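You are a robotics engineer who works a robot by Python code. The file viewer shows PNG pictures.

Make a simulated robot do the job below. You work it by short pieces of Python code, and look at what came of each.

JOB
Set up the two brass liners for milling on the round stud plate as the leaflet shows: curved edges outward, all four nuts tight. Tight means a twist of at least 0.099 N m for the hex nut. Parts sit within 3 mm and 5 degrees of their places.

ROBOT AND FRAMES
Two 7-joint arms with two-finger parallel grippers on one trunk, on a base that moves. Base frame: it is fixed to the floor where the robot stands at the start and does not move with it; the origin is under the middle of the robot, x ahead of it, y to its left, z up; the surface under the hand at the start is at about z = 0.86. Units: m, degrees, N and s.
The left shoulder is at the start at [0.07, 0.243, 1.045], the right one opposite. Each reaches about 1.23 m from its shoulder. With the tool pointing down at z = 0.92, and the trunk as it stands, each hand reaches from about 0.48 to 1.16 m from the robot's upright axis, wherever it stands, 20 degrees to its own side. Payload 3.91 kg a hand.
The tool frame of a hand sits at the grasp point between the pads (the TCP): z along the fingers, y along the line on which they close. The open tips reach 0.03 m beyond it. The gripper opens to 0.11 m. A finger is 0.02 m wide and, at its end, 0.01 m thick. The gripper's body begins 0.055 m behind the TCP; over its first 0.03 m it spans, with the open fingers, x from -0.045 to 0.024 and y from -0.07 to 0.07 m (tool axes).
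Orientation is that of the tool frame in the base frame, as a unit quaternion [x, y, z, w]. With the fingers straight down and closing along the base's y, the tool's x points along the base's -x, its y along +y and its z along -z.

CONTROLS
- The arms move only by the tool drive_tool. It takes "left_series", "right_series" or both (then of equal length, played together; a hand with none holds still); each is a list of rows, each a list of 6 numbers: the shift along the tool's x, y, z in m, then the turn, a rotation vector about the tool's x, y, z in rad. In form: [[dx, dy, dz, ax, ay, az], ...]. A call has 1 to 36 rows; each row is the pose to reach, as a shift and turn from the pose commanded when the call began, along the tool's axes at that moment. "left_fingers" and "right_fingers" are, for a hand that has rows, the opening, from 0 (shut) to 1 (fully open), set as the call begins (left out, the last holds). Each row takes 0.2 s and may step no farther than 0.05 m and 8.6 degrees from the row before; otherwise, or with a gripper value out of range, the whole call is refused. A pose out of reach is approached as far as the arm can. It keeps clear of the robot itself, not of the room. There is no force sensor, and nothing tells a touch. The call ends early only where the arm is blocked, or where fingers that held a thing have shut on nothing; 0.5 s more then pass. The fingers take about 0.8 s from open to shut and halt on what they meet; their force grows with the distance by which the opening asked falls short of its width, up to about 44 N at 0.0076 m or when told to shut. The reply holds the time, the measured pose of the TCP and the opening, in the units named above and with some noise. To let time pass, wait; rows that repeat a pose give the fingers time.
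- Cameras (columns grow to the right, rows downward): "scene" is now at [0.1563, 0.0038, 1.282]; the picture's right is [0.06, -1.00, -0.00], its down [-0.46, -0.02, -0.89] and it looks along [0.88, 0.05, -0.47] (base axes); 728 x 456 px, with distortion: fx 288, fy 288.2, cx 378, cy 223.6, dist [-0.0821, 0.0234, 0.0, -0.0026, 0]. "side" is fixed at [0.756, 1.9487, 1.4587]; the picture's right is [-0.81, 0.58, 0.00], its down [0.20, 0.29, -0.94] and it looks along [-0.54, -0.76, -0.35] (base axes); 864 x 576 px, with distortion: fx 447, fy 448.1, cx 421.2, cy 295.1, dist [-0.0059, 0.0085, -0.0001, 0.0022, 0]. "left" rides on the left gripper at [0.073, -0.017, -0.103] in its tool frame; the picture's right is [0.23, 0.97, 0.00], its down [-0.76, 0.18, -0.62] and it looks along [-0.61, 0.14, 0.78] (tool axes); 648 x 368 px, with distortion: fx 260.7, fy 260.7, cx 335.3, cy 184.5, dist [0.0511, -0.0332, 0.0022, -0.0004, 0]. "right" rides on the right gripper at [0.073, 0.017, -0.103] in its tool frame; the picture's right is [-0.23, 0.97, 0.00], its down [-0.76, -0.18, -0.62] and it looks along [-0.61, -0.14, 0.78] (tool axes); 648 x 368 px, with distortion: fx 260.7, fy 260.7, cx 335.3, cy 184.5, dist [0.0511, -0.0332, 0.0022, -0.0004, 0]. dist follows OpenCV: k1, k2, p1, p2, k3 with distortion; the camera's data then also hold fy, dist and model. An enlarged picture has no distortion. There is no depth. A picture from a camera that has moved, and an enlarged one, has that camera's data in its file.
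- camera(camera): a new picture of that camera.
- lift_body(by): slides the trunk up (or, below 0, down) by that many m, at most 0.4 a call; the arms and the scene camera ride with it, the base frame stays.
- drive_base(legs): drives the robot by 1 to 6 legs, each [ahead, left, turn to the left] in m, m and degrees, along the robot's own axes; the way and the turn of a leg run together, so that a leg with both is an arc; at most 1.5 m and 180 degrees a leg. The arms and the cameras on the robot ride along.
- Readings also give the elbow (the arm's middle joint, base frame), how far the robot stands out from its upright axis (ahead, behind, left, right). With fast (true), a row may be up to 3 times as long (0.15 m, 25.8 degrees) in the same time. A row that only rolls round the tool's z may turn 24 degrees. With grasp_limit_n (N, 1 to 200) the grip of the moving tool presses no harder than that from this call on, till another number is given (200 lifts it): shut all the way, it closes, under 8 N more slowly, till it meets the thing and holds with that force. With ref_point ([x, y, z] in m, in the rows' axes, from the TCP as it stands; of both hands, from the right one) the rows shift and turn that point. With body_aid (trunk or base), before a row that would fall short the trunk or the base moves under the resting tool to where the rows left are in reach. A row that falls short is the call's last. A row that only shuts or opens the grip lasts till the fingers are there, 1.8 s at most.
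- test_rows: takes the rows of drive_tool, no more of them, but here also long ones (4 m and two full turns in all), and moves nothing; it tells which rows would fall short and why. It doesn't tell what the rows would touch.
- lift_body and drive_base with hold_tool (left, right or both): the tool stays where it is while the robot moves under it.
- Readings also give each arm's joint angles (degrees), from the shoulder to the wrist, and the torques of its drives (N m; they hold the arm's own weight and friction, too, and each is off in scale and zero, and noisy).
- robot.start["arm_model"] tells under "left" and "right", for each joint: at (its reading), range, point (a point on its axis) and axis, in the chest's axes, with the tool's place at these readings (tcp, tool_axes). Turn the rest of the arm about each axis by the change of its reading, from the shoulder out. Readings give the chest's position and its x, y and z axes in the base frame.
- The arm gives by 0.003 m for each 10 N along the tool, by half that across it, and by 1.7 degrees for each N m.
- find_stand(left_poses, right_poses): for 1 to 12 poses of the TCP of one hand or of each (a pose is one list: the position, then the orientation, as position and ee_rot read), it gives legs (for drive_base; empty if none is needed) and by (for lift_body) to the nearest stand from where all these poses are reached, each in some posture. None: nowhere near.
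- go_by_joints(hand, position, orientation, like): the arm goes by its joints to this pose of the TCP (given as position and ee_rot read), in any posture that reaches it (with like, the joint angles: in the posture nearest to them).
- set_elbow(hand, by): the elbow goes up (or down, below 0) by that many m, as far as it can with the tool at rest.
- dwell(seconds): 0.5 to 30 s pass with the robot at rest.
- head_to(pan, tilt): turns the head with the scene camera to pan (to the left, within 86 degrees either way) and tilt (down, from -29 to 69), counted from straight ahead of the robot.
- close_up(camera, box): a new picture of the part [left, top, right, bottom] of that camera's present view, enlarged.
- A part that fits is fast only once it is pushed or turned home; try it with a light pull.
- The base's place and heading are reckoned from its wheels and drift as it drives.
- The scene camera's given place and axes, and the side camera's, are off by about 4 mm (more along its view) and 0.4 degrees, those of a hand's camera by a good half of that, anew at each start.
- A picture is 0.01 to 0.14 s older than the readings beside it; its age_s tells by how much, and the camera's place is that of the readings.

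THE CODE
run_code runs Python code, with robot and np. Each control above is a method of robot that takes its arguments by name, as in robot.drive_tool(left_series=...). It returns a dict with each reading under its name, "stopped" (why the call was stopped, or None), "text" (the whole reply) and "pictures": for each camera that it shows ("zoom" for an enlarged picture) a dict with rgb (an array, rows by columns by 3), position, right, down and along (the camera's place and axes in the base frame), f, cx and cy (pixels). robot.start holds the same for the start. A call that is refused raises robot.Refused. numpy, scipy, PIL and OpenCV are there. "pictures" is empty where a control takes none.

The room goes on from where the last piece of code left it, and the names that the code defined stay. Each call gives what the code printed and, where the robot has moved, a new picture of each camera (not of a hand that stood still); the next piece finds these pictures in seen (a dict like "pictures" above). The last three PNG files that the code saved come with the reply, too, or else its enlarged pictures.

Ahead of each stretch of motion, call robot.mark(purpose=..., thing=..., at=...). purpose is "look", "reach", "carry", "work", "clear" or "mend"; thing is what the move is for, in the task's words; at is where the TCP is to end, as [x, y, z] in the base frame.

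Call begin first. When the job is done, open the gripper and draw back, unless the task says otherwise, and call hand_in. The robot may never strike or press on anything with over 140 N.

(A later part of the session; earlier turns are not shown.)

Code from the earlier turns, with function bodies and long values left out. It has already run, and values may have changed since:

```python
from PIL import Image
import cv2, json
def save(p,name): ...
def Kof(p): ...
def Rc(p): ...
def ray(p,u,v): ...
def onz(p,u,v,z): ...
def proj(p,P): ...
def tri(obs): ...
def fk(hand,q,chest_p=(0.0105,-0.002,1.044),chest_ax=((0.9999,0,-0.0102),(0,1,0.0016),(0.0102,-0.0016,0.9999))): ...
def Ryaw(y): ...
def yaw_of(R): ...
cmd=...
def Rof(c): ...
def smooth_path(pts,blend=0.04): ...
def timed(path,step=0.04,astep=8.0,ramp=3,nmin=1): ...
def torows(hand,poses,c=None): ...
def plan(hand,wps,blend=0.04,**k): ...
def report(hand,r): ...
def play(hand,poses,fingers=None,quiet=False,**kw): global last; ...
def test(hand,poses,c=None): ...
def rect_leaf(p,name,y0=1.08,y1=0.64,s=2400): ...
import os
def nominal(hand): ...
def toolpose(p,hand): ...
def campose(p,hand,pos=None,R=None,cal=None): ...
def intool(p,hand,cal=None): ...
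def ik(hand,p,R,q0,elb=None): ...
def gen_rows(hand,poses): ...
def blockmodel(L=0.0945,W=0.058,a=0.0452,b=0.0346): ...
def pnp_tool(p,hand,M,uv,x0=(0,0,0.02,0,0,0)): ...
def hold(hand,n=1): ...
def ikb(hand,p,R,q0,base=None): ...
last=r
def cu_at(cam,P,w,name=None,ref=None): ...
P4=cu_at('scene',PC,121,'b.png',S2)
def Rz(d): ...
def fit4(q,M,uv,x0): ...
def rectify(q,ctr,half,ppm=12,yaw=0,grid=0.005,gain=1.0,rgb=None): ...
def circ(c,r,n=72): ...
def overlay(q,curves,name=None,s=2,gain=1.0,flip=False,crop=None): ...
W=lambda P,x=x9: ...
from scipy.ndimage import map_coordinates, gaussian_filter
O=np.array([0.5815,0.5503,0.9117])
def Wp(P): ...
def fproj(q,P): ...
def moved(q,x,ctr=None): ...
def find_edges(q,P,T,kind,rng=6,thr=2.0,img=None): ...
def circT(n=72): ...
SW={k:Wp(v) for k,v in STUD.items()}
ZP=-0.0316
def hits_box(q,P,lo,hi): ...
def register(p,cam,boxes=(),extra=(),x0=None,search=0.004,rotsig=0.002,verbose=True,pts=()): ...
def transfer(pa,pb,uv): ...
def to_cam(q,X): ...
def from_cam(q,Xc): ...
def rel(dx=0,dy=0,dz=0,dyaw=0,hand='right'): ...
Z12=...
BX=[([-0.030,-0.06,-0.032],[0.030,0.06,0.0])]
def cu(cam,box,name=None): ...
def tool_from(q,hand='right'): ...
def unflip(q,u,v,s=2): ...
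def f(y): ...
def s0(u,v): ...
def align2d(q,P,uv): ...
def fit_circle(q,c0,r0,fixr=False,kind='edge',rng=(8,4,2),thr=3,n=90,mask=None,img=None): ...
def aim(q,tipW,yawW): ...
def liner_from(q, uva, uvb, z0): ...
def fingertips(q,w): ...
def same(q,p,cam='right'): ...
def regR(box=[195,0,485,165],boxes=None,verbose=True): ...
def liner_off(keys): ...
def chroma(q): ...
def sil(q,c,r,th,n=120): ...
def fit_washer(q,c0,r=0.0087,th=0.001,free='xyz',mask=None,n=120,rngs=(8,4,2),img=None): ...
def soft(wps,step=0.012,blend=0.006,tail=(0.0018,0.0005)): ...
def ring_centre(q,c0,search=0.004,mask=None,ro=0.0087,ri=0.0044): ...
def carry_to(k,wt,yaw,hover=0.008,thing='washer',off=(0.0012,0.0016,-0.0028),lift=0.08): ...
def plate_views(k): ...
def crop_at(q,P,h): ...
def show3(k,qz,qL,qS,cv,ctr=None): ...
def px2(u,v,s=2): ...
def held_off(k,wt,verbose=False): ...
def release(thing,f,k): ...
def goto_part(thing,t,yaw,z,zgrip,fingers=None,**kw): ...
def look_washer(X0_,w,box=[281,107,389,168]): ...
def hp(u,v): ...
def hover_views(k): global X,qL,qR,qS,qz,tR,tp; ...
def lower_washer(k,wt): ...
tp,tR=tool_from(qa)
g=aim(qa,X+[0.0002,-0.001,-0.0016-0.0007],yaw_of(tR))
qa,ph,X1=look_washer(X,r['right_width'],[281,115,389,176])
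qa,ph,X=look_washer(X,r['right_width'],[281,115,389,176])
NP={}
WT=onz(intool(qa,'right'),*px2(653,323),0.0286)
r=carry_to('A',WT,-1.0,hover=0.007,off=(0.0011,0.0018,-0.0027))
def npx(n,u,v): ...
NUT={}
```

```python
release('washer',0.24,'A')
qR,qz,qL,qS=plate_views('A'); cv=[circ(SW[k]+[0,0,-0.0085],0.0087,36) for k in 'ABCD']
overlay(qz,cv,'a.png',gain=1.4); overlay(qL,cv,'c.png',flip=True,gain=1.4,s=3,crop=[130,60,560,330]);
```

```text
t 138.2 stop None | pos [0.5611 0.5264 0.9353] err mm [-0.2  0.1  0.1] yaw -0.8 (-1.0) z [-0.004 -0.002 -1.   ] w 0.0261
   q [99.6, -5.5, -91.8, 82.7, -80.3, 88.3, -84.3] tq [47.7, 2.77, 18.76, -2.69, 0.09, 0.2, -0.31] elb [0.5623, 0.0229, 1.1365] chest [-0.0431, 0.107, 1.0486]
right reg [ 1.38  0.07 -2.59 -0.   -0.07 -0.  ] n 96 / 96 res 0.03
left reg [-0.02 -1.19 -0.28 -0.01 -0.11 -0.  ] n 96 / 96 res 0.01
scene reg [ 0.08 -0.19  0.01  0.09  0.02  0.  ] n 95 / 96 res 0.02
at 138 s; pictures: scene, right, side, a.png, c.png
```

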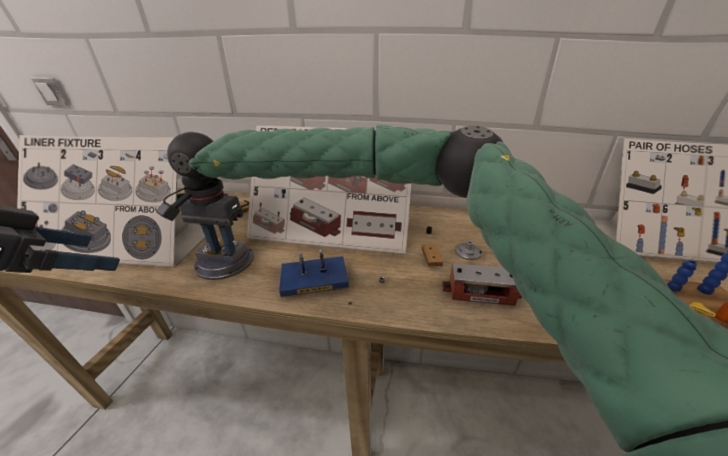

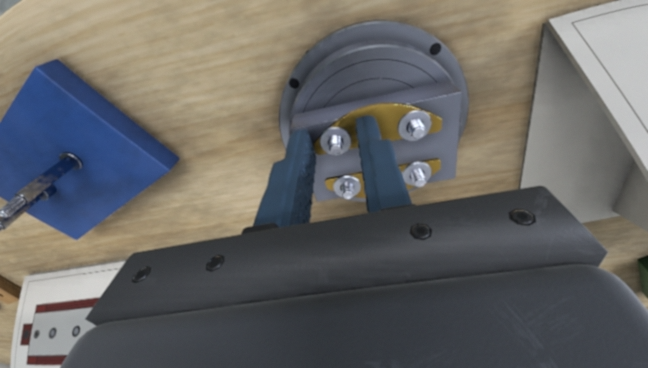

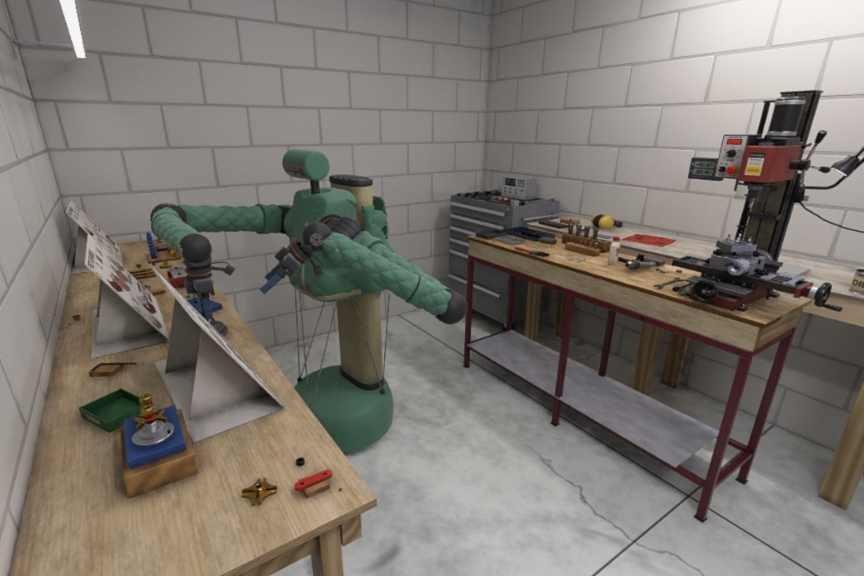

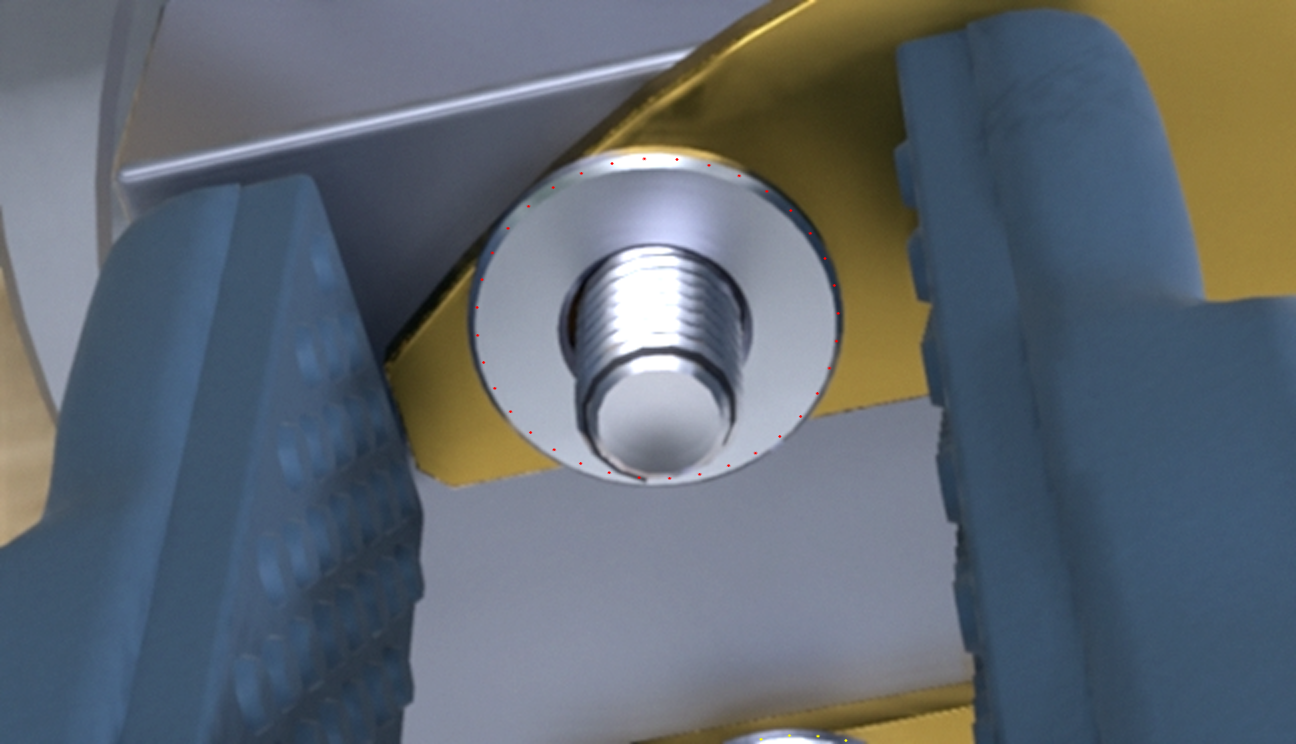

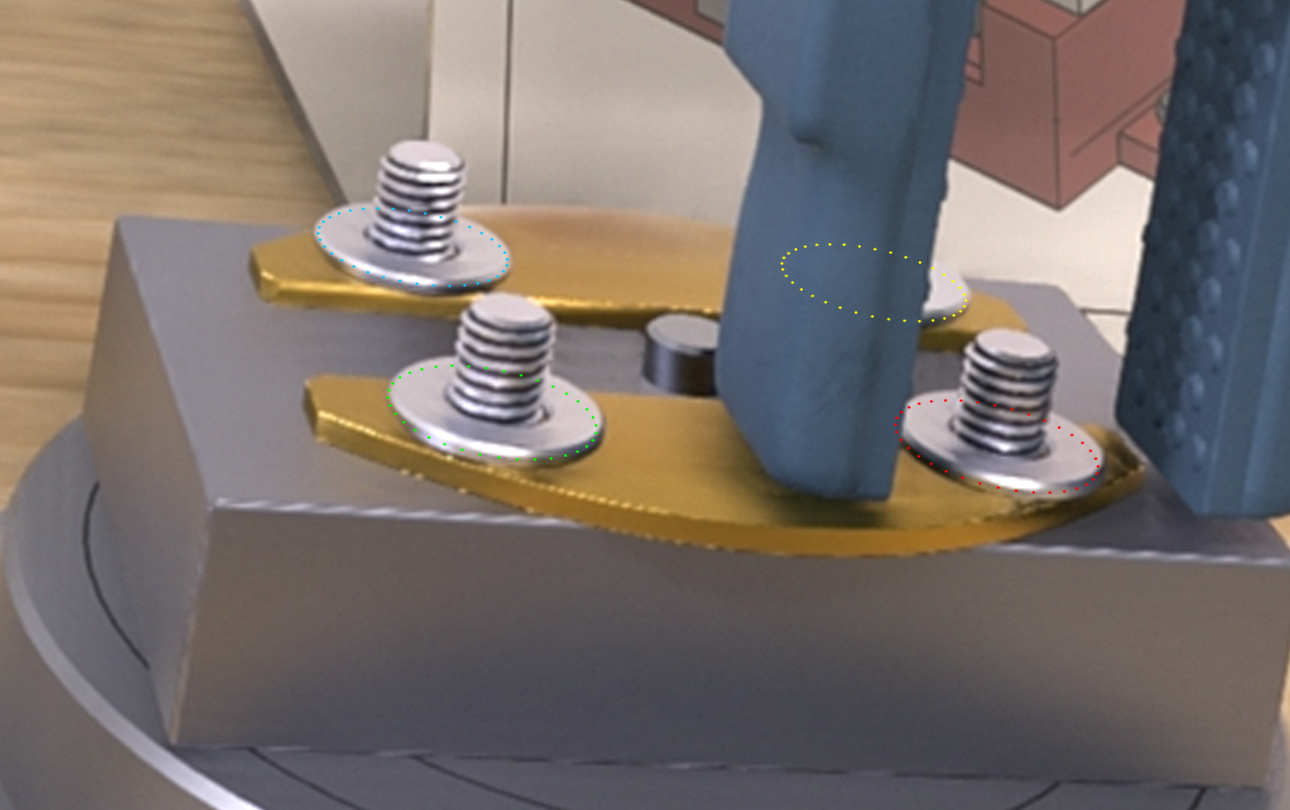

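```python
t=NUT['n1'][0]-[0.001,0.0035,0]
r=goto_part('hex nut',t,-2.0,0.909,0.893)
def hexpts(c,a,af=0.0138,n=8):
    R_=af/np.sqrt(3); an=np.radians(a+60*np.arange(7)); V=np.c_[np.cos(an),np.sin(an),0*an]*R_
    return np.concatenate([np.linspace(V[i],V[i+1],n,endpoint=False) for i in range(6)])+c
def look_nut(w,box=[281,107,389,168],cv=()):
    z=cu('right',box); q=campose(z,'right'); tp,tR=tool_from(q); print('tool',tp,yaw_of(tR))
    overlay(q,list(cv)+[(fingertips(q,w),1)],'a.png',gain=1.7)
    ph=cu_at('scene',tp-[0,0,0.033],60); overlay(ph,list(cv)+[(fingertips(q,w),1)],'b.png',gain=1.5,crop=[100,60,630,400])
    return q,ph
qa,ph=look_nut(r['right_width'])
```

```text
t 141.3 stop None | pos [0.5702 0.1703 0.9092] err mm [0.4 0.6 0.2] yaw -1.7 (-2.0) z [ 0.  0. -1.] w 0.0261
   q [98.7, 32.8, -93.4, 118.5, -83.3, 87.5, -85.8] tq [44.37, -2.32, 18.71, -2.51, 0.15, 0.29, -0.26] elb [0.5466, -0.3345, 1.1218] chest [-0.045, 0.1031, 1.05]
tool [0.5696 0.1694 0.9083] -1.7909290799692872
at 141 s; pictures: scene, right, side, a.png, b.png
```

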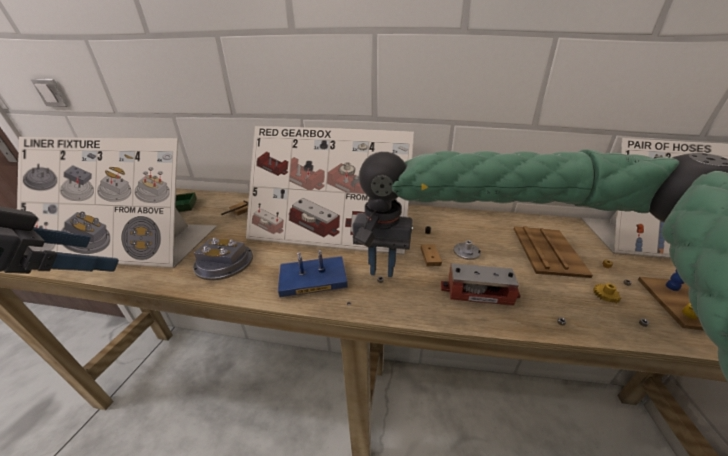

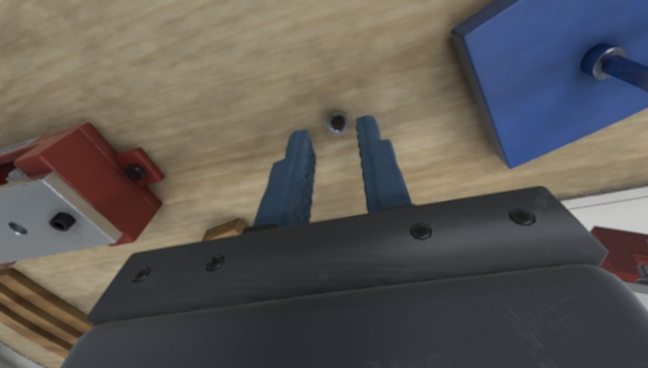

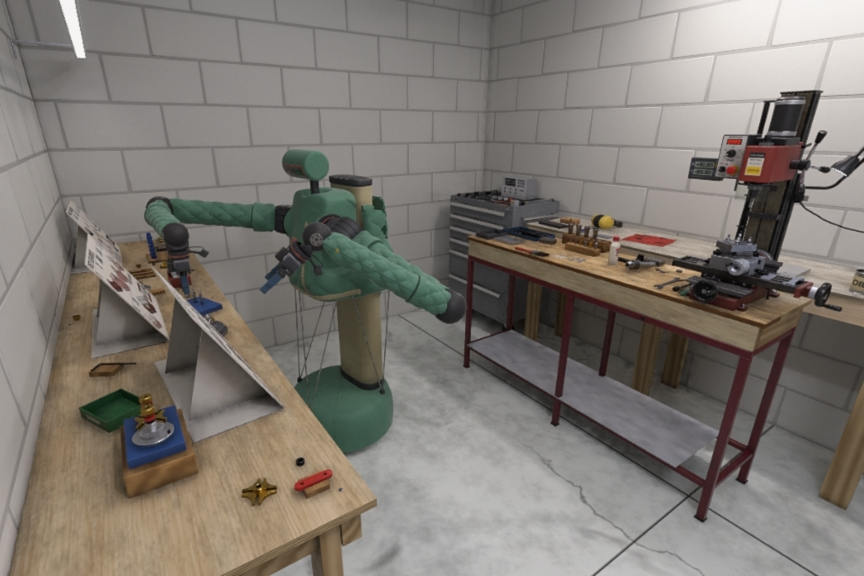

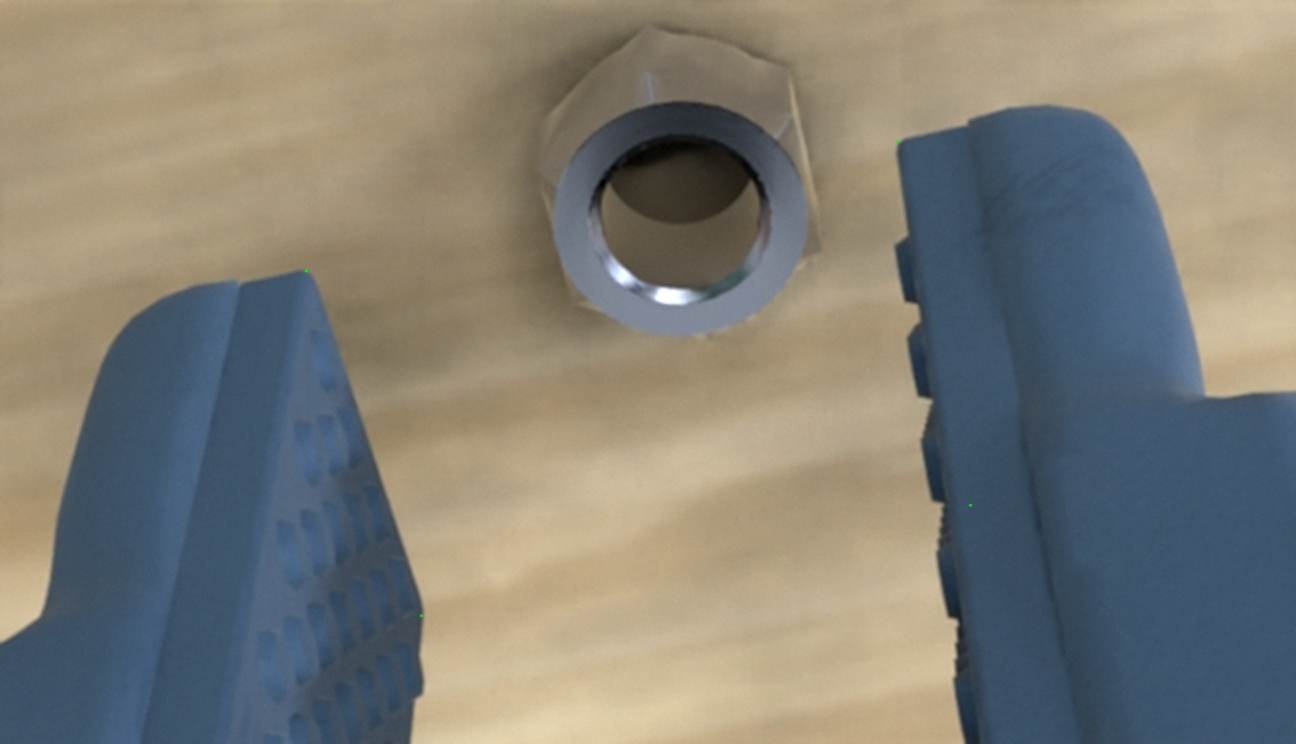

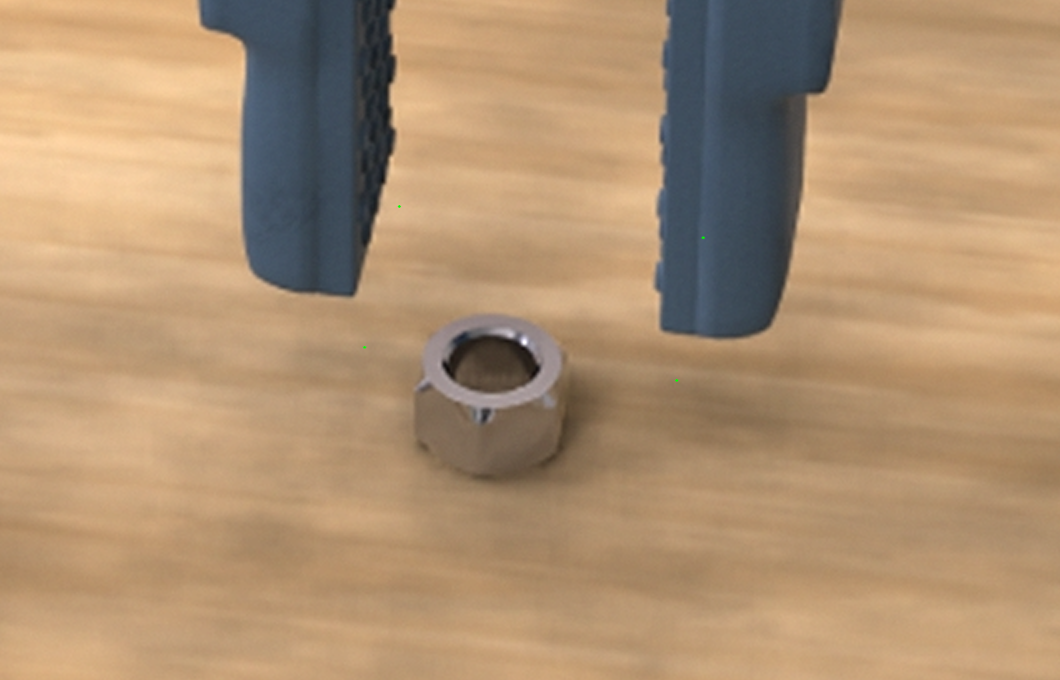

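```python
qh=align2d(ph,fingertips(qa,0.0261)[:2],[hp(355,295),hp(661,331)])
X,e=tri([(qa,*px2(680.5,220)),(qh,*hp(492,359.5))]); tp,tR=tool_from(qa); print(X,e,tR.T@(X-tp)*1e3)
o=fit_circle(qa,X,0.0065); print(o, fit_circle(qa,X,0.0047))
P_=np.array([onz(qa,*px2(*k),X[2]-0.0009) for k in [(647,73),(796,117),(820,251),(573,304),(540,175)]])-o[0]
print(np.degrees(np.arctan2(P_[:,1],P_[:,0]))%60,np.linalg.norm(P_[:,:2],axis=1)*1e3)
X=o[0]
cv=[circ(X,o[1],36),(hexpts(X-[0,0,0.0009],-2,0.013),1),(hexpts(X-[0,0,0.0071],-2,0.013),2),(circ(X-[0,0,0.0075],0.0041,30),3)]
overlay(qa,cv,'a.png',gain=1.7,s=4,crop=[230,0,460,200]); overlay(qh,cv,'b.png',gain=1.5,s=6,crop=crop_at(qh,X-[0,0,0.004],60));
```

```text
align [ -6.1113 -25.1341] [ 1.5 -0.7 -1.5  0.7]
[0.5671 0.1718 0.8663] [array([ 0.2, -0.1]), array([-0.1, -0.2])] [ 2.6029  2.3737 42.0228]
(array([0.5671, 0.1717, 0.8663]), np.float64(0.0064181777321866956), 0.29, 88) (array([0.5667, 0.172 , 0.8663]), np.float64(0.004230838635717486), 0.51, 76)
[57.4659 56.8604 58.6334 57.7744 58.5849] [7.6208 7.7073 7.4709 7.4759 7.325 ]
at 141 s; pictures: a.png, b.png
```

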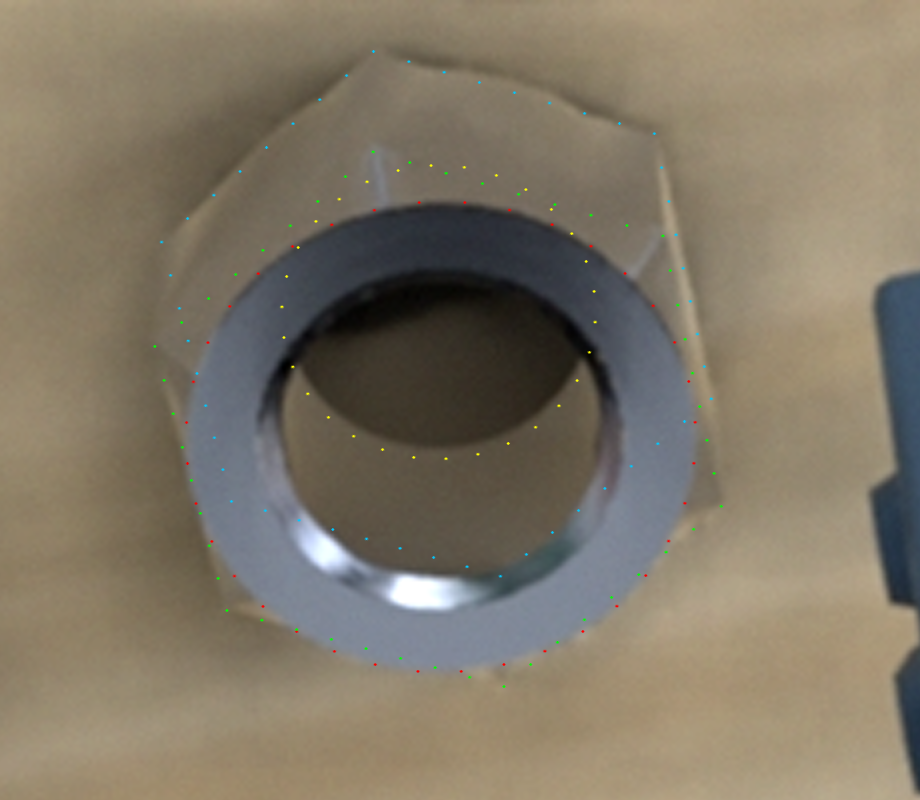

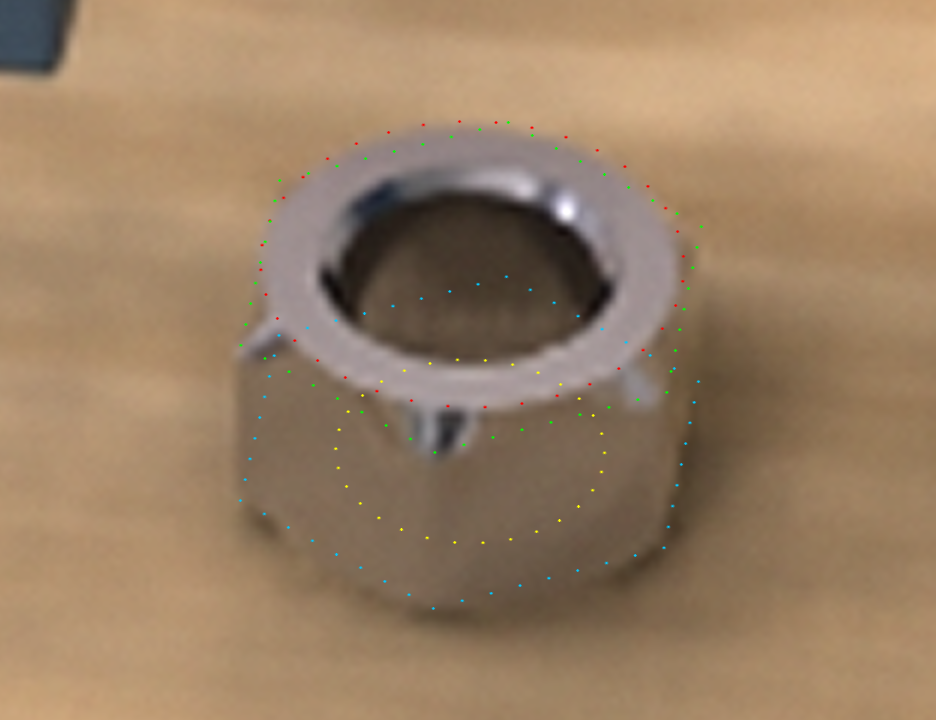

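```python
NH=0.0083; NR=0.00642
def fit_face(q,c0,rngs=(10,5,2),mask=None,zfree=True):
    o=fit_washer(q,np.array(c0),r=NR,th=0,free='xy',rngs=rngs,img=q['rgb'].astype(float),mask=mask)
    if zfree: o=fit_washer(q,o[0][:3],r=NR,th=0,free='xyz',rngs=(3,2),img=q['rgb'].astype(float),mask=mask)
    return o[0][:3],o[1:]
def find_face(q,c0,search=0.004):
    ppm=10; im=rectify(q,c0,0.008+search,ppm).astype(np.float32); im=cv2.GaussianBlur(im,(0,0),1.0)
    gx=cv2.Sobel(im,cv2.CV_32F,1,0); gy=cv2.Sobel(im,cv2.CV_32F,0,1); n=im.shape[0]/2; m=int(search*1e3*ppm)
    t=np.linspace(0,2*np.pi,72,endpoint=False); dv,du=np.mgrid[-m:m+1,-m:m+1]; S=0
    for a in t:
        g=np.minimum(np.linalg.norm(gx*np.cos(a)+gy*np.sin(a),axis=2),50)
        for rr,w in ((NR,1),(0.00462,0.5)):
            S=S+w*map_coordinates(g,[n+dv+rr*1e3*ppm*np.sin(a),n+du+rr*1e3*ppm*np.cos(a)],order=1)
    i=np.unravel_index(S.argmax(),S.shape); return np.array(c0)+np.array([-dv[i],-du[i],0])/ppm*1e-3
print(fit_face(qa,X),find_face(qa,X+[0.002,0.001,0]))
g=aim(qa,X+[0,0,-0.0066],-2.0); print(g)
r=play('right',soft([g+[0,0,0.009,0],g],step=0.008,blend=0.004),fingers=0.2)
z=cu('right',[281,115,389,176]); qa=campose(z,'right'); tp,tR=tool_from(qa)
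X1,e=fit_face(qa,find_face(qa,X)); print(X1,e,tR.T@(X1-tp)*1e3)
qa,ph=look_nut(r['right_width'],[281,115,389,176],[circ(X1,NR,36)])
```

```text
(array([0.5672, 0.1717, 0.8662]), (0.29, 118)) [0.5671 0.1717 0.8663]
[ 0.5673  0.1721  0.8904 -2.2091]
t 142.6 stop None | pos [0.5679 0.1732 0.8914] err mm [0.6 1.1 1. ] yaw -2.3 (-2.2) z [-0.002 -0.002 -1.   ] w 0.0231
   q [97.5, 32.4, -94.1, 118.6, -84.8, 86.8, -84.8] tq [43.55, -2.31, 18.54, -2.23, 0.02, 0.17, -0.25] elb [0.5479, -0.3331, 1.1103] chest [-0.045, 0.1032, 1.0499]
[0.5661 0.1723 0.8684] (0.18, 118) [ 0.6442 -0.9043 23.7098]
tool [0.5668 0.1732 0.8921] -2.2779913708796102
at 143 s; pictures: scene, right, side, a.png, b.png
```

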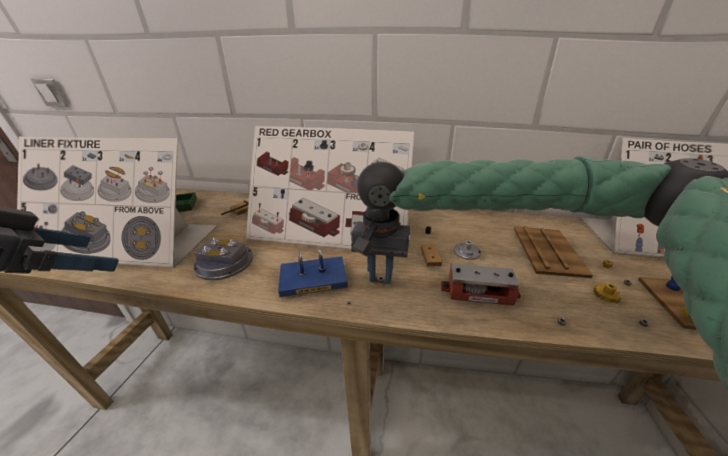

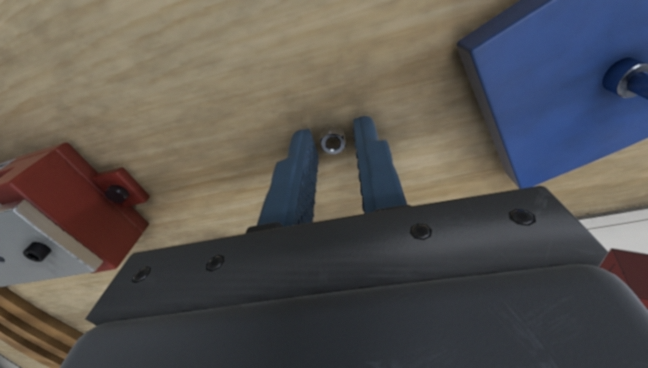

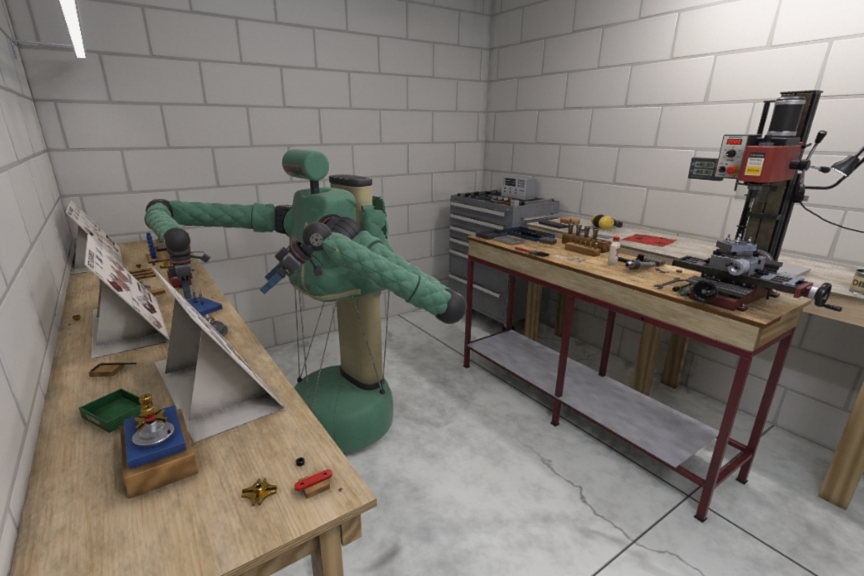

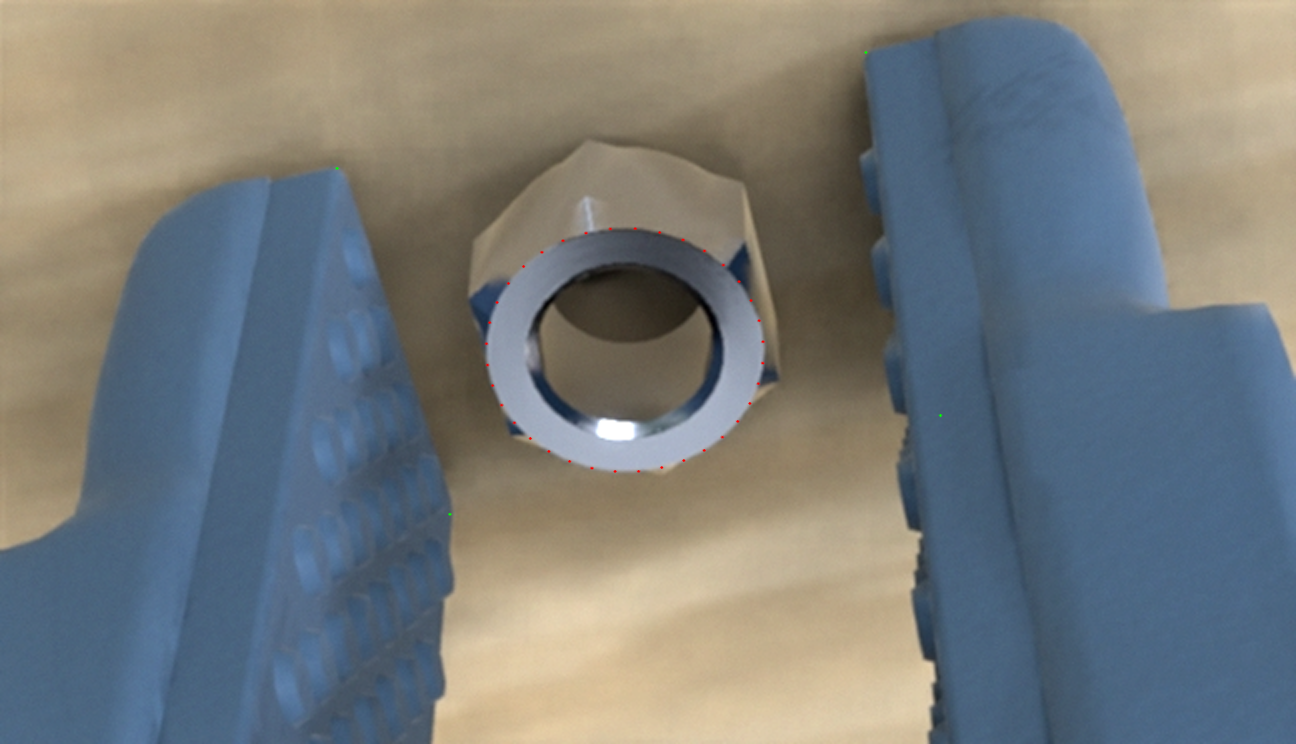

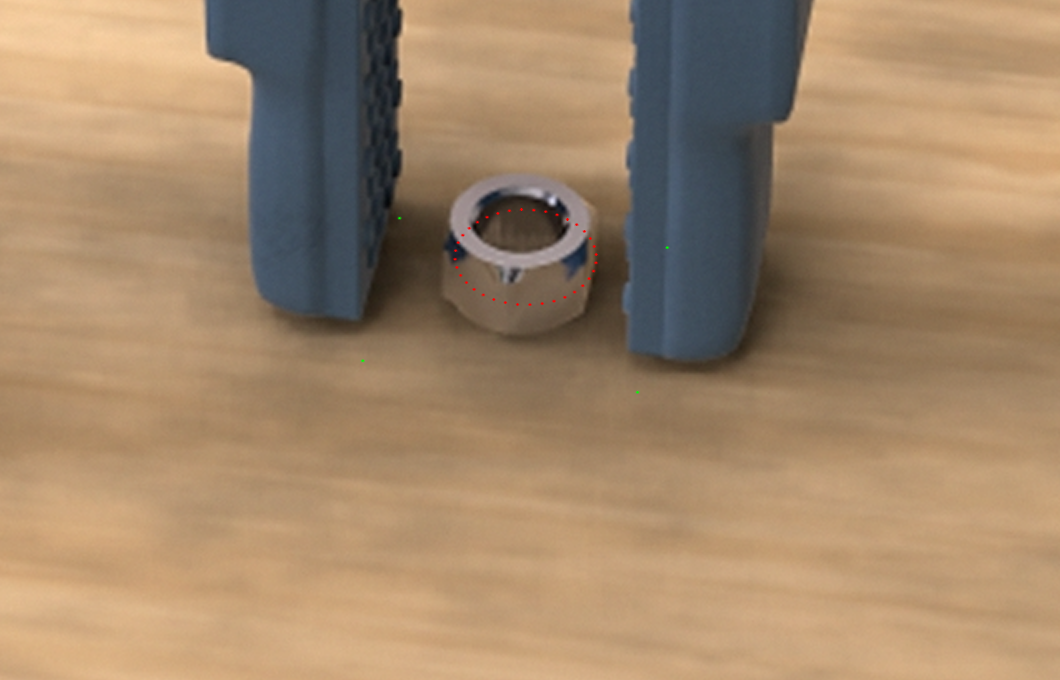

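```python
r=play('right',np.array([rel(-0.0006,-0.0006,0)]*3),fingers=0.0,grasp_limit_n=25)
def nut_in_tool(nt0,search=0.002):
    z=cu('right',[281,115,389,176]); q=campose(z,'right'); tp,tR=tool_from(q)
    X1,e=fit_face(q,find_face(q,tp+tR@nt0,search)); nt=tR.T@(X1-tp); print('nut in tool',np.round(nt*1e3,2),e)
    overlay(q,[circ(X1,NR,36)],'a.png',gain=1.7); return nt
NT=nut_in_tool(np.array([0,0,0.0237]))
s_=SW['A']+[0,0,0.035]
ps=plan('right',[[0.567,0.172,0.99,-2],[s_[0],s_[1],0.99,76],list(s_)+[76]],step=0.07,astep=20,ramp=0)
rows=torows('right',np.r_[ps,[list(s_)+[76-24*i] for i in range(1,15)]])
print(len(ps),robot.test_rows(right_series=rows)['text'])
```

```text
t 144.0 stop None | pos [0.5678 0.1721 0.8911] err mm [1.1 0.6 0.7] yaw -2.3 (-2.2) z [-0.0042 -0.0079 -1.    ] w 0.0122
   q [97.5, 32.3, -94.2, 118.6, -84.6, 87.0, -84.8] tq [43.61, -2.15, 18.65, -1.79, 0.11, 0.2, -0.29] elb [0.552, -0.3297, 1.1075] chest [-0.045, 0.1032, 1.0499]
nut in tool [-0.47 -0.01 23.49] (0.35, 83)
7 every row is in reach
at 144 s; pictures: scene, right, side, a.png
```

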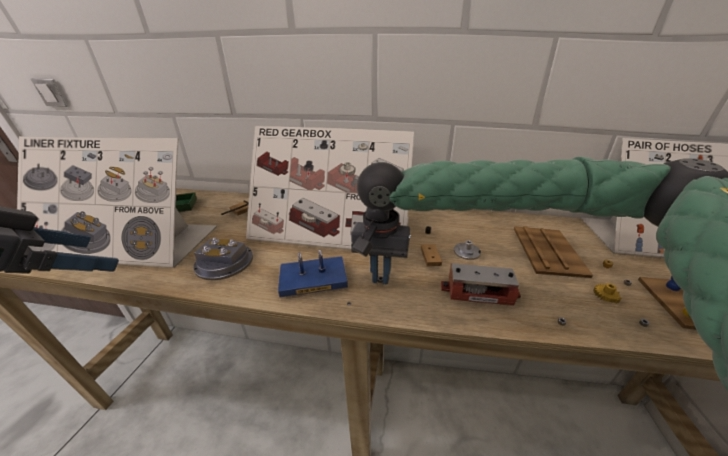

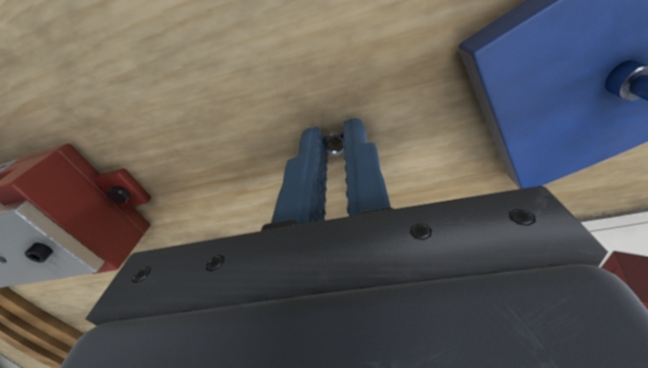

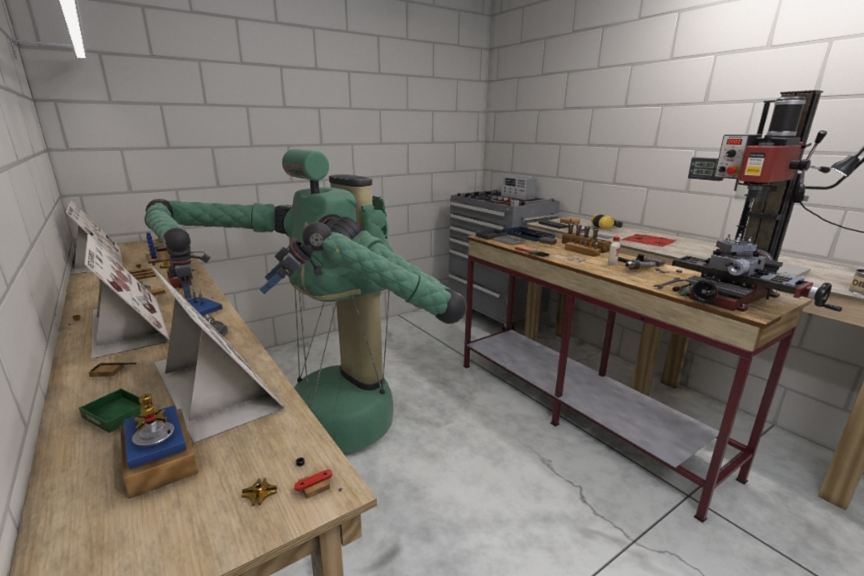

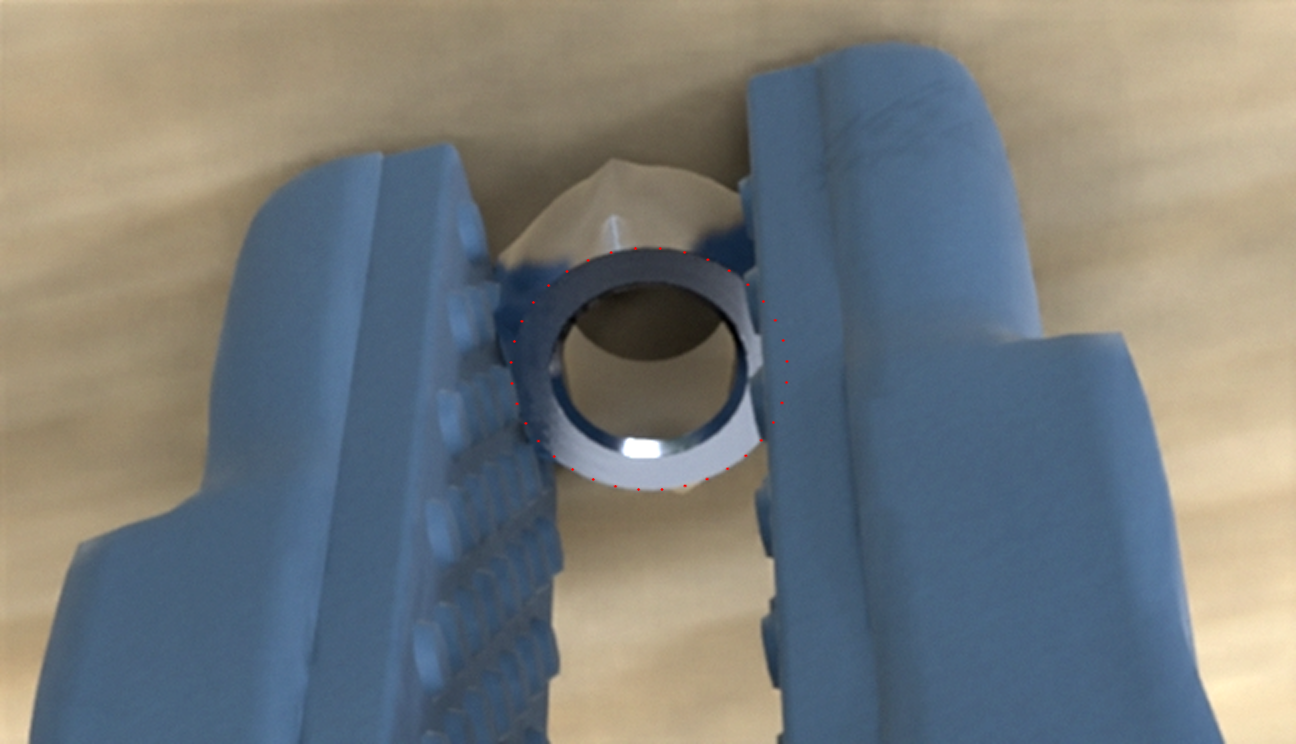

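```python
def dark_blob(q,uv,h=16):
    g=q['rgb'].mean(2); u,v=int(uv[0]),int(uv[1]); s=g[max(v-h,0):v+h,max(u-h,0):u+h]; m=s<(np.percentile(s,3)+np.median(s))/2
    n,lab,st,ce=cv2.connectedComponentsWithStats(m.astype(np.uint8)); i=1+st[1:,4].argmax(); return ce[i]+[max(u-h,0),max(v-h,0)]
qa_=register(Z12,'right',BX); qs_=register(P4,'scene')
FH=[]
for ua,us in [((95,122),(436,359)),((458,28),(231,337))]:
    Xf,e=tri([(qa_,*dark_blob(qa_,ua,24)),(qs_,*dark_blob(qs_,us))]); print((Xf-O)*1e3,e); FH.append(Xf)
zf=np.mean([f_[2] for f_ in FH]); FH=[fit_circle(qR,[f_[0],f_[1],zf],0.0033,kind='edge') for f_ in FH]
for f_ in FH: d=f_[0]-O; print(d*1e3,np.hypot(*d[:2]),np.degrees(np.arctan2(d[1],d[0])),f_[1:])
d3=onz(qs_,*dark_blob(qs_,(555,229)),zf)-O; print(d3*1e3)
rf=np.mean([f_[1] for f_ in FH]); FHC=[f_[0] for f_ in FH]+[O+(f_[0]-O)*[-1,-1,1] for f_ in FH]
EXTRA=[(circ(c,rf,32),circT(32),'edge',8) for c in FHC]
def regR(box=[195,0,485,165],boxes=None,verbose=True):
    z=cu('right',box); q=campose(z,'right'); ex=[]
    for c,F in zip(FHC,EXTRA):
        # hidden behind the plate's upper disc?
        p=c+(q['position']-c)*(O[2]+ZP-c[2])/(q['position'][2]-c[2])
        if np.hypot(*(p-O)[:2])>0.061 and not hits_box(q,c[None],*BX[0])[0]: ex.append(F)
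    return register(z,'right',BX if boxes is None else boxes,extra=ex,verbose=verbose)
r=carry_to('A',NT,78.0,hover=NH+0.005,thing='hex nut',off=(0.0012,0.0019,-0.0027))
def nut_views(k,nt,ctrz=0.004):
    global qR,qz,qL,qS,tp,tR,X
    qR,qz,qL,qS=plate_views(k); tp,tR=tool_from(qR); X=tp+tR@nt; print('nut top - stud',(X-SW[k])*1e3,'tool z',tR[:,2],'yaw',yaw_of(tR),'off',(tp-cmd['right']['p'])*1e3)
    show3(k,qz,qL,qS,[circ(X,NR,30),(hexpts(X-[0,0,NH-0.001],yaw_of(tR),0.013,5),3),(circ(SW[k],0.0031,16),2),(fingertips(qR,last['right_width']),1)],SW[k]+[0,0,ctrz])
nut_views('A',NT)
overlay(qR,[qR['regpts']]+[(circ(SW[k],0.0031,16),2) for k in 'ABCD'],'a.png',gain=1.5);
```

```text
right reg [ 1.07  0.16 -1.43  0.15 -0.06 -0.  ] n 96 / 96 res 0.05
scene reg [-0.05 -0.08  0.09  0.15  0.36  0.  ] n 361 / 400 res 0.05
[-44.3916 -42.6506 -45.4178] [array([-0.1,  0.6]), array([-0.2,  0.2])]
[-42.5694  44.3559 -45.5695] [array([-0.1,  0.2]), array([-0.1,  0. ])]
[-44.4168 -42.6418 -45.4936] 0.06157249674830284 -136.1680236249865 (np.float64(0.0032242954372774316), 0.07, 90)
[-42.6781  44.2634 -45.4936] 0.061487097132537985 133.95537812122788 (np.float64(0.0032388375754709535), 0.01, 90)
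[ 42.4222 -44.5213 -45.4936]
t 147.6 stop None | pos [0.5625 0.5281 0.9503] err mm [-0.1  2.1 -0.9] yaw 78.1 (78.0) z [-0.0047 -0.0038 -1.    ] w 0.0122
   q [97.6, -5.5, -87.8, 82.2, -82.8, 92.2, -162.8] tq [48.08, 2.29, 19.69, -2.57, 0.13, 0.22, -0.27] elb [0.5654, 0.021, 1.1232] chest [-0.0433, 0.1074, 1.0491]
right reg [ 1.09 -0.71 -2.31  0.09  0.06  0.65] n 122 / 149 res 0.02
left reg [-0.04 -1.55 -0.11  0.1  -0.22 -0.  ] n 96 / 96 res 0.01
scene reg [ 0.2  -0.63  0.15  0.13  0.02  0.  ] n 95 / 96 res 0.01
nut top - stud [-0.8961  0.4998 14.4164] tool z [-0.0046 -0.0019 -1.    ] yaw 77.94774857198081 off [ 0.4104  2.4456 -1.5825]
at 148 s; pictures: scene, right, side, b.png, c.png, a.png
```

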